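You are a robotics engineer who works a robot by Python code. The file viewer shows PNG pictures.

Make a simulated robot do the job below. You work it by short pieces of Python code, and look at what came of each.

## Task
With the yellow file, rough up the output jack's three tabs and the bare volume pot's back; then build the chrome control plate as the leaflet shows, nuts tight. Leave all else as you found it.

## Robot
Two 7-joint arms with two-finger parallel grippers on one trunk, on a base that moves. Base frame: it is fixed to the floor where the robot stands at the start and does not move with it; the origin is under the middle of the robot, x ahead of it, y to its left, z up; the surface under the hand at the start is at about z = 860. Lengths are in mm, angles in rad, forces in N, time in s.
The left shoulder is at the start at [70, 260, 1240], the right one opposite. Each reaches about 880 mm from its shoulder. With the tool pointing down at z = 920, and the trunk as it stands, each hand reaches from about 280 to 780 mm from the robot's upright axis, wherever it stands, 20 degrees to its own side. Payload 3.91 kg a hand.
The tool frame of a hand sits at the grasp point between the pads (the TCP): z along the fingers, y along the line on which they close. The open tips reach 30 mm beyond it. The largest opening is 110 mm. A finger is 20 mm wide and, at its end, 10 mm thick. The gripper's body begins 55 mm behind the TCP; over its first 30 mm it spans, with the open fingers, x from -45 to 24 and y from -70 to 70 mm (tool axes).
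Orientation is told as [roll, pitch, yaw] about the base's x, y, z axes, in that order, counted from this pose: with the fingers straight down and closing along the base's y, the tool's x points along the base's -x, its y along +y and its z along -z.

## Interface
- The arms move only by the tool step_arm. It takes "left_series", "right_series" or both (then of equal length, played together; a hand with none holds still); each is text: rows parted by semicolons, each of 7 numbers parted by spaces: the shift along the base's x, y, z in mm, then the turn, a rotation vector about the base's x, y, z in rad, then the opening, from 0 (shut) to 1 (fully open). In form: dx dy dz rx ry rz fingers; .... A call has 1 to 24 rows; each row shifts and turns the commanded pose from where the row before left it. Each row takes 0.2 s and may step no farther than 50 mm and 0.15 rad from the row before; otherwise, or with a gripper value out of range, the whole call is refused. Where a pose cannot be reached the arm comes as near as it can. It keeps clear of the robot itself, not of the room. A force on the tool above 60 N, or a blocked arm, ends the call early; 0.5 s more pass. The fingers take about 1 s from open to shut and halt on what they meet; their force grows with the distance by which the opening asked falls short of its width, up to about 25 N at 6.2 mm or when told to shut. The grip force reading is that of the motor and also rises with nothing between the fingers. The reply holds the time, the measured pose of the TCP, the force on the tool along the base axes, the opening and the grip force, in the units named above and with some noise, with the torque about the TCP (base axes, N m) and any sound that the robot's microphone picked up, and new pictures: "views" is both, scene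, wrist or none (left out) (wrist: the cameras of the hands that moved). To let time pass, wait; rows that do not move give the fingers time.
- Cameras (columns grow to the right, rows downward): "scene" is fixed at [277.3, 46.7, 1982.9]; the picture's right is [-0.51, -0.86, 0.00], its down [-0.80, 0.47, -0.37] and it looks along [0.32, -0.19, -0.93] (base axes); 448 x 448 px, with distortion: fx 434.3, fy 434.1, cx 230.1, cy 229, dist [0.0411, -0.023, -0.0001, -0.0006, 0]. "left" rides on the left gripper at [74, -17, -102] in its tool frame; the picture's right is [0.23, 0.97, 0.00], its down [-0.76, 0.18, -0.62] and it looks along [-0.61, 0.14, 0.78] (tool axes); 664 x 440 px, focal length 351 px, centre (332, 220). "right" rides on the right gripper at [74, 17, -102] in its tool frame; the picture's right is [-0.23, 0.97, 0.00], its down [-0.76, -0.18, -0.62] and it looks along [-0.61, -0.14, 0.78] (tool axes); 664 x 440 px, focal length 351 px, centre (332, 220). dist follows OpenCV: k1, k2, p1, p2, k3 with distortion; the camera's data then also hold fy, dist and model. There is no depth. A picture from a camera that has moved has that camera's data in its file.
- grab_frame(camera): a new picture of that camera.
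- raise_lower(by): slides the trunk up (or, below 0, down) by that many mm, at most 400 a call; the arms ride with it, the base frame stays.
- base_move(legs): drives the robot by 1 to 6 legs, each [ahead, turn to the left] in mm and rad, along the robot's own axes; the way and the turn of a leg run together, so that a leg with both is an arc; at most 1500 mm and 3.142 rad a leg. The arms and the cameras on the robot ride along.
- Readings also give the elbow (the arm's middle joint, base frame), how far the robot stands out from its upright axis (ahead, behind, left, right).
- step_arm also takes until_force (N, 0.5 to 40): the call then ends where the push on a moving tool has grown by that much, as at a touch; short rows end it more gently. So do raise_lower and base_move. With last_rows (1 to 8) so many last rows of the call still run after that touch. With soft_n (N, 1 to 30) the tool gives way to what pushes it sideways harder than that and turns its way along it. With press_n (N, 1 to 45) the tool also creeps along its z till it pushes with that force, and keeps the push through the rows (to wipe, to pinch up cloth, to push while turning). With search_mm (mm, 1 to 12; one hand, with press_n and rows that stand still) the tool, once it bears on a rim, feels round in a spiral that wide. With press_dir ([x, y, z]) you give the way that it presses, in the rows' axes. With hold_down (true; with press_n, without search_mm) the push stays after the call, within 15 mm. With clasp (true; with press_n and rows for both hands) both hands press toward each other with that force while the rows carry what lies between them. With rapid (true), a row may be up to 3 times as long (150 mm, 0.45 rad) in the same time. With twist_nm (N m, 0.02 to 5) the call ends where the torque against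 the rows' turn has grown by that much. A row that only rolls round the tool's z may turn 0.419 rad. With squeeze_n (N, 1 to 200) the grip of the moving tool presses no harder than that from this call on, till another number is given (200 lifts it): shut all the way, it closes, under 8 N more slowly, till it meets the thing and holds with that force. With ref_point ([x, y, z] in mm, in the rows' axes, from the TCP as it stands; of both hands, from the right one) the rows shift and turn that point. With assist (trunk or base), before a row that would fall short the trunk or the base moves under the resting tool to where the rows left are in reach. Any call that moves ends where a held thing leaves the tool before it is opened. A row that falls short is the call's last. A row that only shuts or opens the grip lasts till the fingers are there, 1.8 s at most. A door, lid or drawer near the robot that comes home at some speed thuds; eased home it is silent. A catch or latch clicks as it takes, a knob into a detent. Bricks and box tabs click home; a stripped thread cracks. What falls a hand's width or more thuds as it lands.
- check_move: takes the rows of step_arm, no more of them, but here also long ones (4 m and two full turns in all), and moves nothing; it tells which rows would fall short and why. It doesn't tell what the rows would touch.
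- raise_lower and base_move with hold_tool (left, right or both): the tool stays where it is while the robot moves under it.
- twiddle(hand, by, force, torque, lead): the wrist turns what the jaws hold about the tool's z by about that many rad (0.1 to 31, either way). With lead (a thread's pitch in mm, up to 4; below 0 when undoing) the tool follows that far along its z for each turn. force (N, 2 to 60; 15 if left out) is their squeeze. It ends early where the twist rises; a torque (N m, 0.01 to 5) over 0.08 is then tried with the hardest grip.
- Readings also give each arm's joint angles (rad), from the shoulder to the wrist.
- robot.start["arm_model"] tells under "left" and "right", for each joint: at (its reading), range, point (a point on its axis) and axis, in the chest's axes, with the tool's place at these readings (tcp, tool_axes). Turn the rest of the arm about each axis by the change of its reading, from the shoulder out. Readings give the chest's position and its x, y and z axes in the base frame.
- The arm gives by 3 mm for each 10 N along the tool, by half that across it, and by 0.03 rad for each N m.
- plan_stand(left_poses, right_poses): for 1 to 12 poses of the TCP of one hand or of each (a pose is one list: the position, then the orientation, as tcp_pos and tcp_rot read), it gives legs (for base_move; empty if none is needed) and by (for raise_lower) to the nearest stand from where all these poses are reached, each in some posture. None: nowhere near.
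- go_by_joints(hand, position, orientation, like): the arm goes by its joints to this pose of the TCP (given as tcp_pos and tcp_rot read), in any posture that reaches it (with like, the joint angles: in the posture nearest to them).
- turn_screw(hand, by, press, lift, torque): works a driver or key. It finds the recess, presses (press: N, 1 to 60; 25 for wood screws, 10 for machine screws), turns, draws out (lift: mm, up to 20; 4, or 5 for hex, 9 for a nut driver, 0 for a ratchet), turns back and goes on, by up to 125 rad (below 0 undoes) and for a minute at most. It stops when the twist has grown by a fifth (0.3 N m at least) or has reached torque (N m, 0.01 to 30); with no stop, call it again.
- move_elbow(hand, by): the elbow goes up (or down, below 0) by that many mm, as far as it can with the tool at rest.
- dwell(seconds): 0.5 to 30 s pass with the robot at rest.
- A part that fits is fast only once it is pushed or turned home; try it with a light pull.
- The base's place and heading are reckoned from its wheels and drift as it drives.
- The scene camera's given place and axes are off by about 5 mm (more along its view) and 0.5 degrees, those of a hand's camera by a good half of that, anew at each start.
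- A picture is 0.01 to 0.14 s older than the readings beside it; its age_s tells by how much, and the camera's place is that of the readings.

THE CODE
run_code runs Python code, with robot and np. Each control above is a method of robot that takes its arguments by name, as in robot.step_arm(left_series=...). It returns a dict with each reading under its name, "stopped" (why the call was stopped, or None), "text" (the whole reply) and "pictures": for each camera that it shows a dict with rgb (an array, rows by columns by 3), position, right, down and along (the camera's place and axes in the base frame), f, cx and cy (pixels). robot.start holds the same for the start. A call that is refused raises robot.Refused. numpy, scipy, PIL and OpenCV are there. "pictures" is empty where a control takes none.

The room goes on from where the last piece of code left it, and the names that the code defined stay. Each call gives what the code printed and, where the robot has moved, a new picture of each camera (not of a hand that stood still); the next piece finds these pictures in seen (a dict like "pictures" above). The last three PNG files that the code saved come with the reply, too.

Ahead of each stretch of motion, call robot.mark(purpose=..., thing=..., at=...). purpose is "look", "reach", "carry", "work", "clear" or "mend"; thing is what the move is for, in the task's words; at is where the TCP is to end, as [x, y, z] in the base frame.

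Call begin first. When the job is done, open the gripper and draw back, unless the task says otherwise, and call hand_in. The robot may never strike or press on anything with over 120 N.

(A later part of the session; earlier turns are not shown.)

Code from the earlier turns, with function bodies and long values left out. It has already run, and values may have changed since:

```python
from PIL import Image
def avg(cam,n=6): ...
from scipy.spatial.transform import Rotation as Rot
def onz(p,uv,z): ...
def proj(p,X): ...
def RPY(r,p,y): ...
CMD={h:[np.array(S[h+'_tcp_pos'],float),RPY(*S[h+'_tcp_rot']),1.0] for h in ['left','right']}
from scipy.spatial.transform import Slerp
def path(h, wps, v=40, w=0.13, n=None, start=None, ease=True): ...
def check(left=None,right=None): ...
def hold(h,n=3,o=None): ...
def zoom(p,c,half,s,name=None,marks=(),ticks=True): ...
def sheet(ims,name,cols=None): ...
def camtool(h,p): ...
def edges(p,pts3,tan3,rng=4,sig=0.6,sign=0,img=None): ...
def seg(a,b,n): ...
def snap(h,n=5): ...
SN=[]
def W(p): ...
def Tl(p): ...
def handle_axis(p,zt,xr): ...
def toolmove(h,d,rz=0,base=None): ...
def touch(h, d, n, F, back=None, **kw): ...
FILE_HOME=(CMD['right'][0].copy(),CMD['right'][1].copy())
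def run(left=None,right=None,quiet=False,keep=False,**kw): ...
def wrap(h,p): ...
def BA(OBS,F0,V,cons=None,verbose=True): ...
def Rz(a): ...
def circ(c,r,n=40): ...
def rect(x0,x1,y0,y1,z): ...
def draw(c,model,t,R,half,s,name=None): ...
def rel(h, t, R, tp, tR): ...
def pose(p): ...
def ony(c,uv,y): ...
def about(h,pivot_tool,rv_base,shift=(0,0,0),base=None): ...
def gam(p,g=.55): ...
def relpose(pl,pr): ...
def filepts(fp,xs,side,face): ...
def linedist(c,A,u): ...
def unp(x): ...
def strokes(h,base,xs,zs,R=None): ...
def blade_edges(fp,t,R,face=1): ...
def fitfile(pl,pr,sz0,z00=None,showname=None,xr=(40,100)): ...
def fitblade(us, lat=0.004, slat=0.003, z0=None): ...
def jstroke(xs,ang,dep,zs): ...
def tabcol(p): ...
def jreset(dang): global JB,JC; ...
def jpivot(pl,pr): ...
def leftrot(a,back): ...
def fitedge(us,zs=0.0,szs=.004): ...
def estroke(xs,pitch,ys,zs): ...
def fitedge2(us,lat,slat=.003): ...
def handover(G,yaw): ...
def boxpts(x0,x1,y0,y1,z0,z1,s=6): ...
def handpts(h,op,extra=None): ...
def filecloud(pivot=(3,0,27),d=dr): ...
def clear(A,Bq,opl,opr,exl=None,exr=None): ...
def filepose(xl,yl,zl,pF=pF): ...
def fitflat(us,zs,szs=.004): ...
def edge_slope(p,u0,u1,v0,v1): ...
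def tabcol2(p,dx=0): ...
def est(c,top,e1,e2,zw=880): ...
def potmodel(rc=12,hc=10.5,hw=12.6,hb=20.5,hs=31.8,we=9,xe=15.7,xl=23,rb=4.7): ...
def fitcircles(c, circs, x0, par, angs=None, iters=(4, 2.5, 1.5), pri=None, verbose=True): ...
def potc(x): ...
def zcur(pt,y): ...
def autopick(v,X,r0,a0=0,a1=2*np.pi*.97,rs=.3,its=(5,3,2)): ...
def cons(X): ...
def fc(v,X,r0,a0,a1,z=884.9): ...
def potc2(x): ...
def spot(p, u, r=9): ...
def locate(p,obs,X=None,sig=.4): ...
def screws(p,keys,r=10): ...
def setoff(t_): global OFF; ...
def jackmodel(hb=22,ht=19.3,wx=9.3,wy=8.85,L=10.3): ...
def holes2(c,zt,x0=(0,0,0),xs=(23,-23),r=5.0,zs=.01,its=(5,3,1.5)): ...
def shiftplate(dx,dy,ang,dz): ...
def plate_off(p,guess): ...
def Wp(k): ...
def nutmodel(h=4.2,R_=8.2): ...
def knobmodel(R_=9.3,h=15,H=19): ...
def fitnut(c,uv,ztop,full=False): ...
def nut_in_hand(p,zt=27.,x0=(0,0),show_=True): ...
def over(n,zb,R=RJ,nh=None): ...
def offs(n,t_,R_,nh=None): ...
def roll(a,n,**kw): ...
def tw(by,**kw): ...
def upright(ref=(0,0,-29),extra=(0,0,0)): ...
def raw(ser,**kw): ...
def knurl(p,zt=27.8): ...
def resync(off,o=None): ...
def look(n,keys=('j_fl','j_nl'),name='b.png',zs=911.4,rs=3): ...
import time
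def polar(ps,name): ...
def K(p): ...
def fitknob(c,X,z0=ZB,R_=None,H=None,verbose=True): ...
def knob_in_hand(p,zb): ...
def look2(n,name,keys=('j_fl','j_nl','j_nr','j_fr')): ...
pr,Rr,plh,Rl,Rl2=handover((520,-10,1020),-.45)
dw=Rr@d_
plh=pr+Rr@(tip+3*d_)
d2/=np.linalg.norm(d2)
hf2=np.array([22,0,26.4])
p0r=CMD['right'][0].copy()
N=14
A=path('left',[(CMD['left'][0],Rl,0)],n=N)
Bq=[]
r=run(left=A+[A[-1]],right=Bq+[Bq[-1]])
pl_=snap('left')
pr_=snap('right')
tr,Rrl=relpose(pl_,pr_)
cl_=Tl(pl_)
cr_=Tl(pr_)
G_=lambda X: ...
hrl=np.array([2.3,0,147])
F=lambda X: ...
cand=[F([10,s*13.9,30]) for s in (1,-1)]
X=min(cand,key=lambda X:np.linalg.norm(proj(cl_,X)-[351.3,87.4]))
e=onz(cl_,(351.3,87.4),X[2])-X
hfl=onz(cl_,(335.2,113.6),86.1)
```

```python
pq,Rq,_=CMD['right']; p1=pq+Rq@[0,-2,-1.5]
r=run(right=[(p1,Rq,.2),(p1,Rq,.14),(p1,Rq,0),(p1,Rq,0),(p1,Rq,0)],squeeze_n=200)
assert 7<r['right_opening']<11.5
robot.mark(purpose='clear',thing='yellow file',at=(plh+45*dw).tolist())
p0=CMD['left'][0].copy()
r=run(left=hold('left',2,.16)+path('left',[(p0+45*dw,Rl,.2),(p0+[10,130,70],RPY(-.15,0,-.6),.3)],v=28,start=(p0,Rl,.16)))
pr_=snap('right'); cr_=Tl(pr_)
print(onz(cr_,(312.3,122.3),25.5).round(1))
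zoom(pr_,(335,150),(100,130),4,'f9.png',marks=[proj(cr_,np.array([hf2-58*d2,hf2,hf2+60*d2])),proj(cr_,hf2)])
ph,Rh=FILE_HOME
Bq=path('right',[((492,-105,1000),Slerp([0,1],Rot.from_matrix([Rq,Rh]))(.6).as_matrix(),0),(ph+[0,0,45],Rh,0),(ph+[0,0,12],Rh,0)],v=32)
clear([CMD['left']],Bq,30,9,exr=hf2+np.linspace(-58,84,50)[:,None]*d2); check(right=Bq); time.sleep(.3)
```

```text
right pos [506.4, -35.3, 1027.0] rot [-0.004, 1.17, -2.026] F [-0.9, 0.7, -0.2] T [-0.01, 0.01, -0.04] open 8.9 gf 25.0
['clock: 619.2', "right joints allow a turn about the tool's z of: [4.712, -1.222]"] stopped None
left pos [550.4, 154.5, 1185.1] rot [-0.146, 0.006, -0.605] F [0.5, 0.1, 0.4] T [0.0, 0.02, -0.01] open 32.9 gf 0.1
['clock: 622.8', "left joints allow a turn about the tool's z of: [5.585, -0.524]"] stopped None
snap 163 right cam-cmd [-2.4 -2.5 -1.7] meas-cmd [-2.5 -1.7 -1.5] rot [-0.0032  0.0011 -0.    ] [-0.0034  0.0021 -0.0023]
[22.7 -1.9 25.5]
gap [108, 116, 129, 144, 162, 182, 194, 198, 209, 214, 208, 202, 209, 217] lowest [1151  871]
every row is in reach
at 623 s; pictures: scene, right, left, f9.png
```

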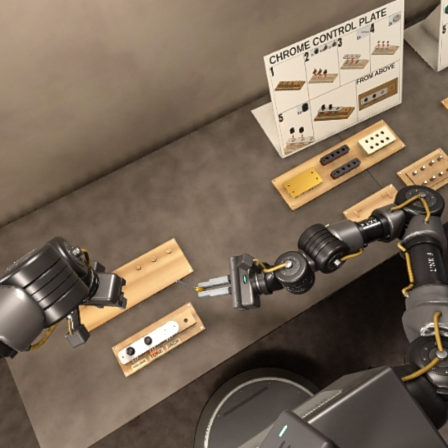

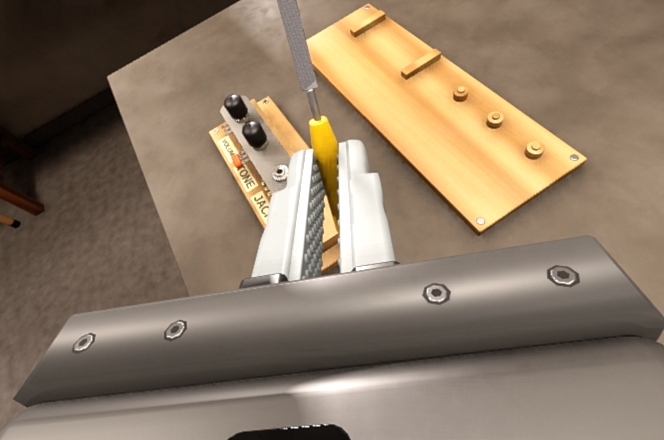

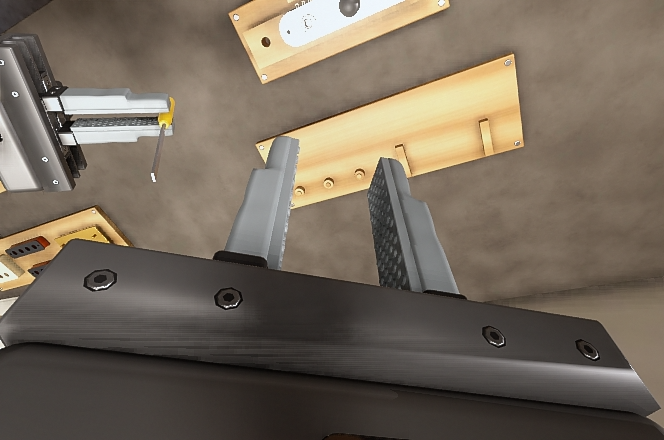

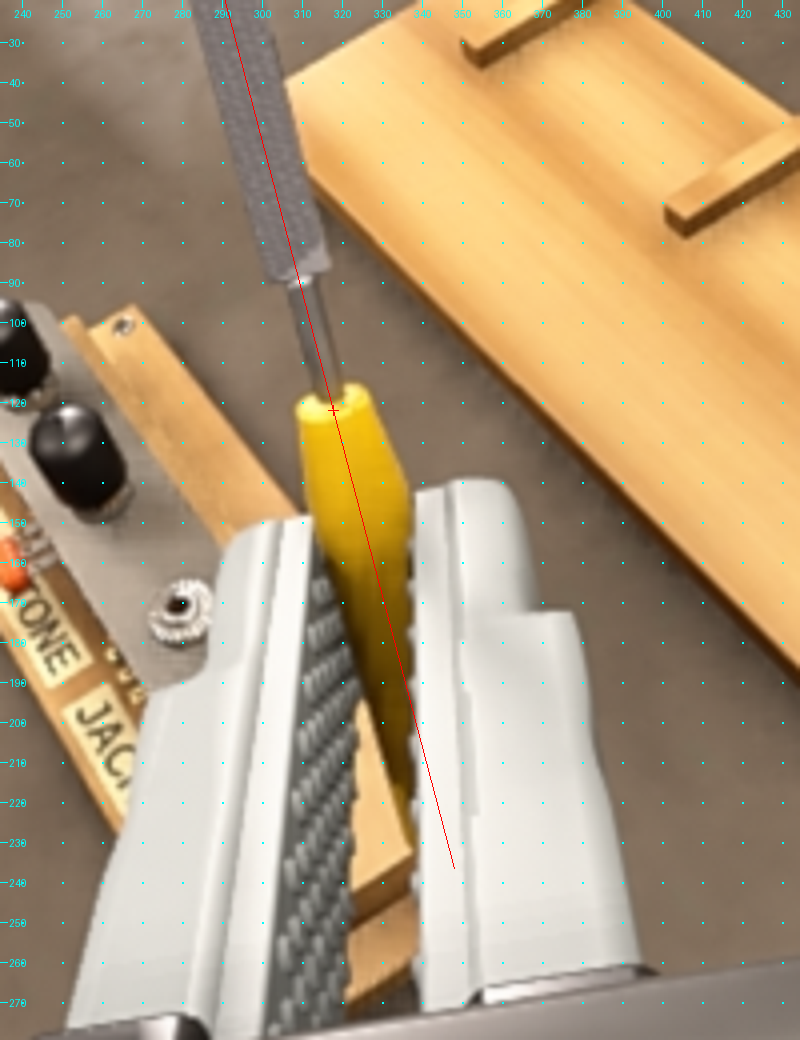

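```python
robot.mark(purpose='carry',thing='yellow file',at=np.array(ph).tolist())
r=run(right=Bq)
p0=CMD['right'][0].copy()
pts=[(p0+[0,0,-z],Rh,0) for z in np.r_[2,4,6,np.arange(7,18,.7)]]
r=run(right=pts,until_force=2,keep=(0,0,1))
pr_=snap('right'); Image.fromarray(pr_['rgb']).resize((1328,880),Image.BICUBIC).save('f10.png'); print(pose(pr_)[0], ph); time.sleep(.3)
```

```text
right pos [473.4, -163.4, 900.6] rot [0.004, -0.001, -2.799] F [0.2, 0.4, -0.3] T [-0.01, -0.02, 0.01] open 8.9 gf 25.0
['clock: 626.0', "right joints allow a turn about the tool's z of: [3.142, -2.793]"] stopped None
right pos [475.6, -161.8, 891.1] rot [0.004, -0.001, -2.799] F [0.0, -1.2, 0.5] T [-0.02, 0.01, -0.01] open 8.9 gf 24.8
['clock: 628.7', "right joints allow a turn about the tool's z of: [3.142, -2.793]", "stopped in row 11 (right hand): the force on the tool changed by as much as was asked; the commanded pose now lies on the row's line, as far along as the tool got"] stopped stopped in row 11 (right hand): the force on the tool changed by as much as was asked; the commanded pose now lies on the row's line, as far along as the tool got
snap 164 right cam-cmd [-3.7 -2.8 -0.2] meas-cmd [-2.1 -1.8  0. ] rot [-0.0039  0.0003 -0.002 ] [-0.0041 -0.0004 -0.0034]
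[ 474.78713805 -162.27755398  890.97833598] [ 477.68058308 -159.99009367  889.3       ]
at 629 s; pictures: scene, right, f10.png
```

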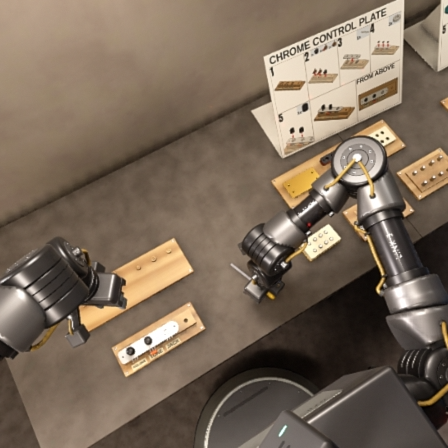

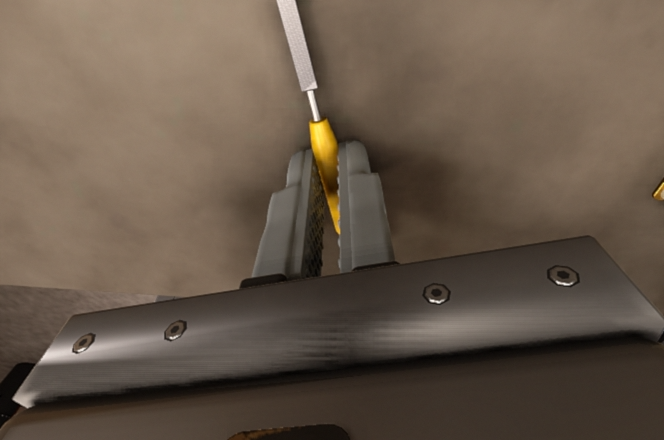

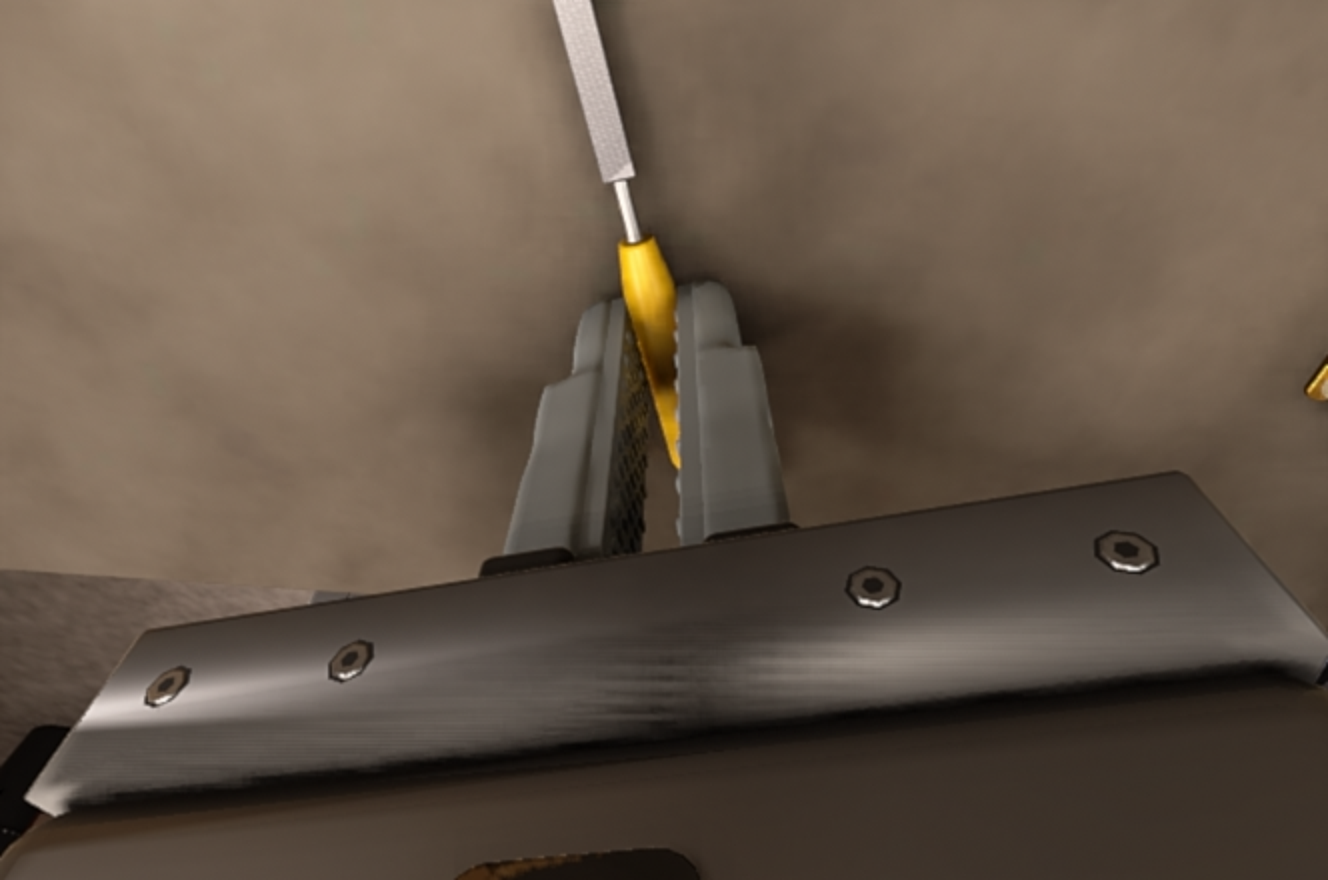

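```python
p0=CMD['right'][0].copy()
robot.mark(purpose='clear',thing='yellow file',at=(p0+[-25,-20,140]).tolist())
st=(p0+[0,0,.6],Rh,.3)
r=run(right=[(p0+[0,0,.3],Rh,.15),(p0+[0,0,.4],Rh,.24),st]+path('right',[(p0+[0,0,25],Rh,.35),(p0+[-25,-20,140],Rh,.5)],v=28,start=st))
q=avg('scene',6); s0=robot.start['pictures']['scene']
sheet([Image.fromarray(s0['rgb']).resize((896,896),Image.BICUBIC),Image.fromarray(q['rgb']).resize((896,896),Image.BICUBIC)],'g1.png')
pr_=snap('right'); c=Wp(len(SN)-1)
zoom(pr_,(332,130),(200,125),3,'g2.png',marks=[proj(c,np.array([[439,-176,865],[497,-156,864],[574,-127,861]]))])
pl_=snap('left'); Image.fromarray(pl_['rgb']).resize((1328,880),Image.BICUBIC).save('g3.png'); time.sleep(.3)
```

```text
right pos [451.4, -180.0, 1031.2] rot [0.007, 0.002, -2.799] F [-0.2, -1.0, 0.4] T [-0.06, -0.01, 0.01] open 54.9 gf 0.1
['clock: 632.2', "right joints allow a turn about the tool's z of: [2.967, -2.967]"] stopped None
snap 165 right cam-cmd [-1.9 -2.8 -1. ] meas-cmd [-1.3 -0.   0.1] rot [-0.0058 -0.0035 -0.0021] [-0.0059 -0.0042 -0.0034]
snap 166 left cam-cmd [-2.1  3.2  0.2] meas-cmd [-3.4  1.9 -1.4] rot [ 0.008   0.0015 -0.0056] [ 0.0067  0.0027 -0.005 ]
at 632 s; pictures: scene, right, g1.png, g2.png, g3.png
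```

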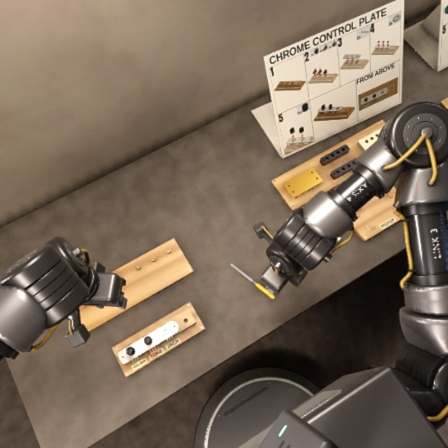

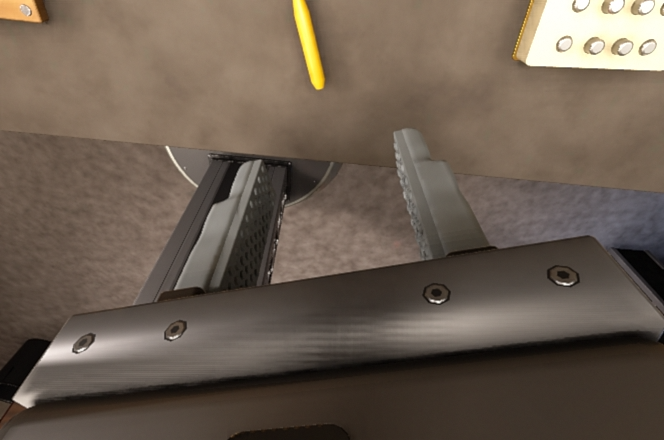

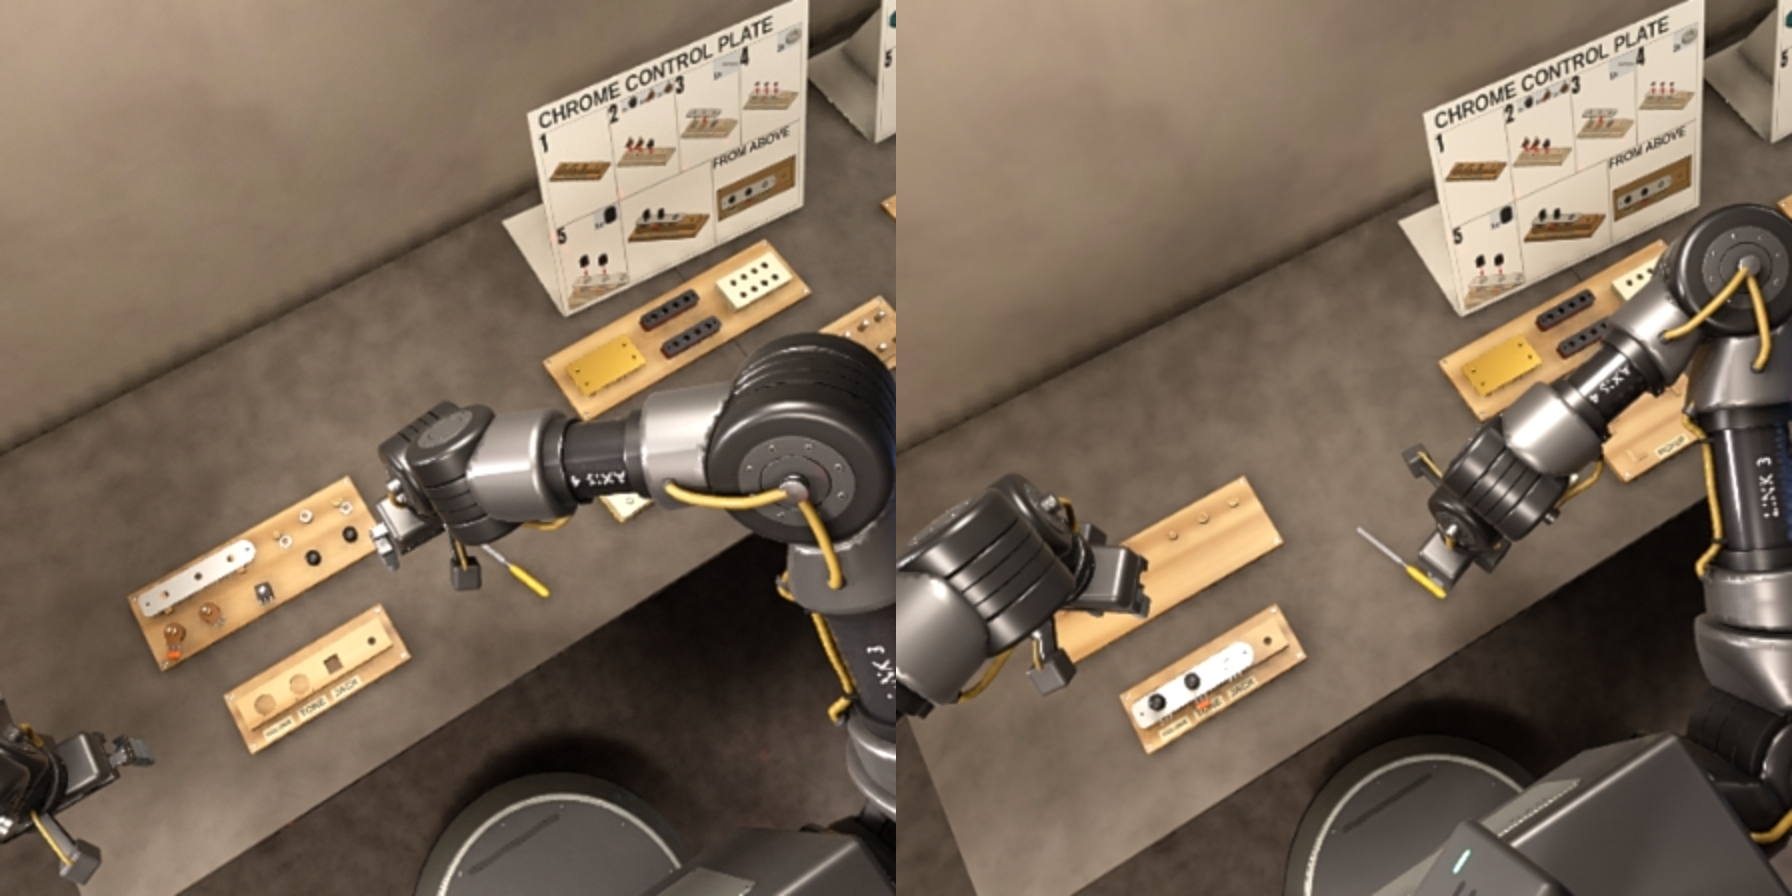

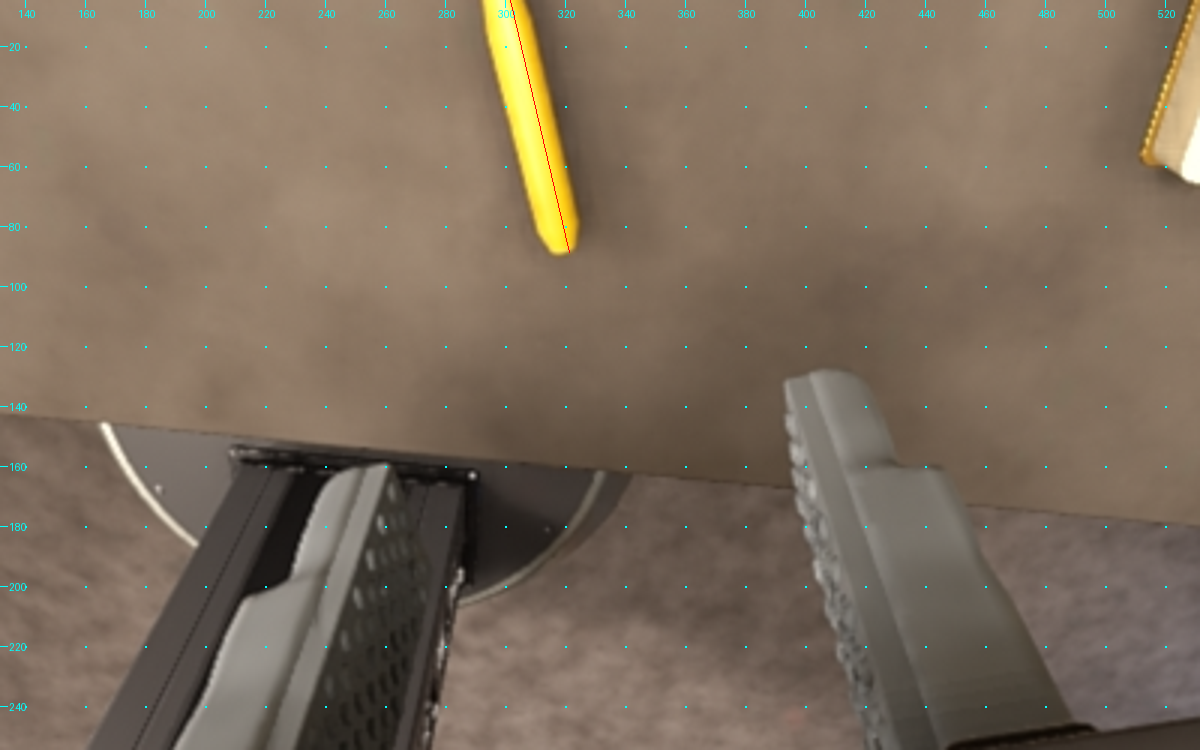

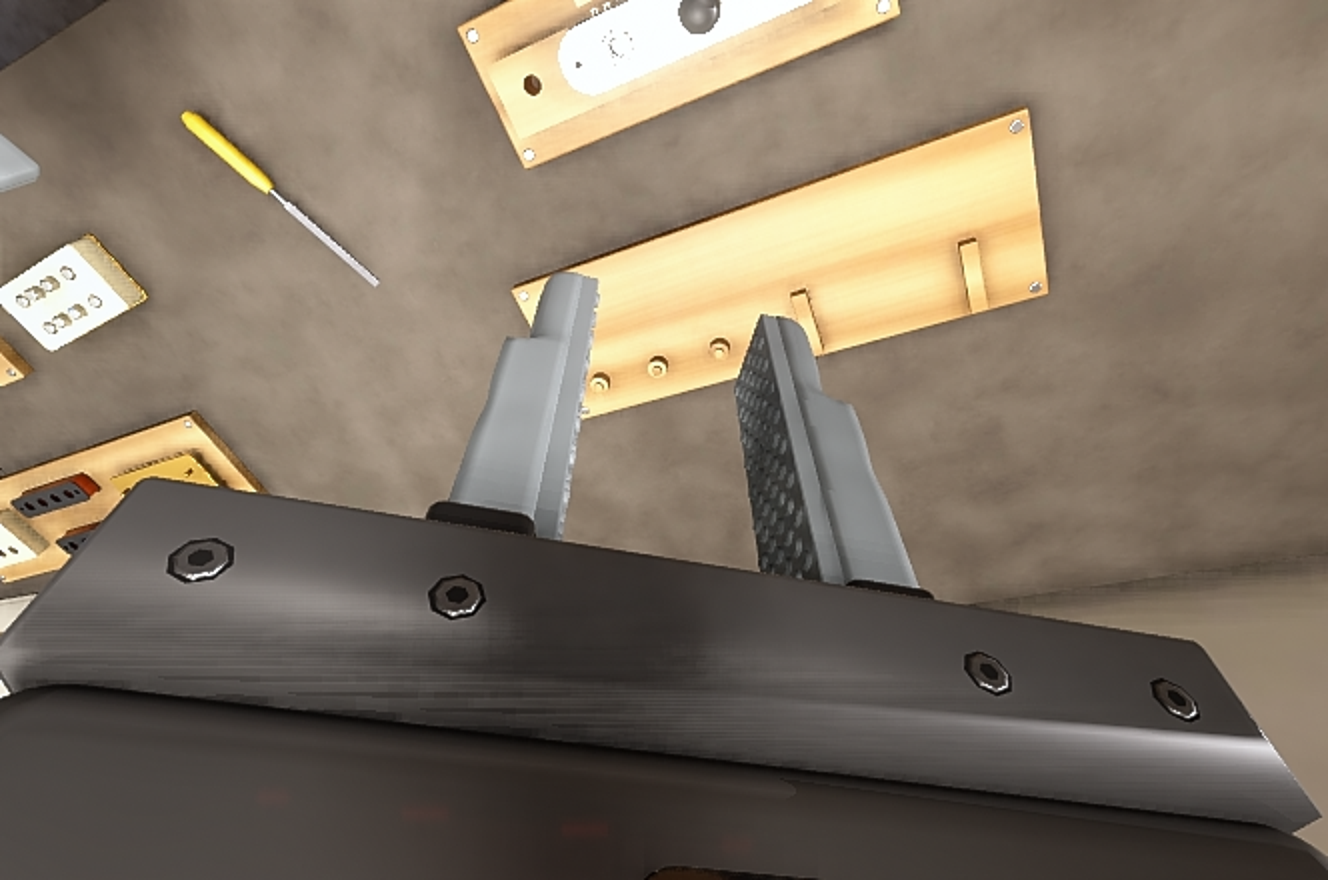

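Request:
hand_in()

```text
Handed in.
```

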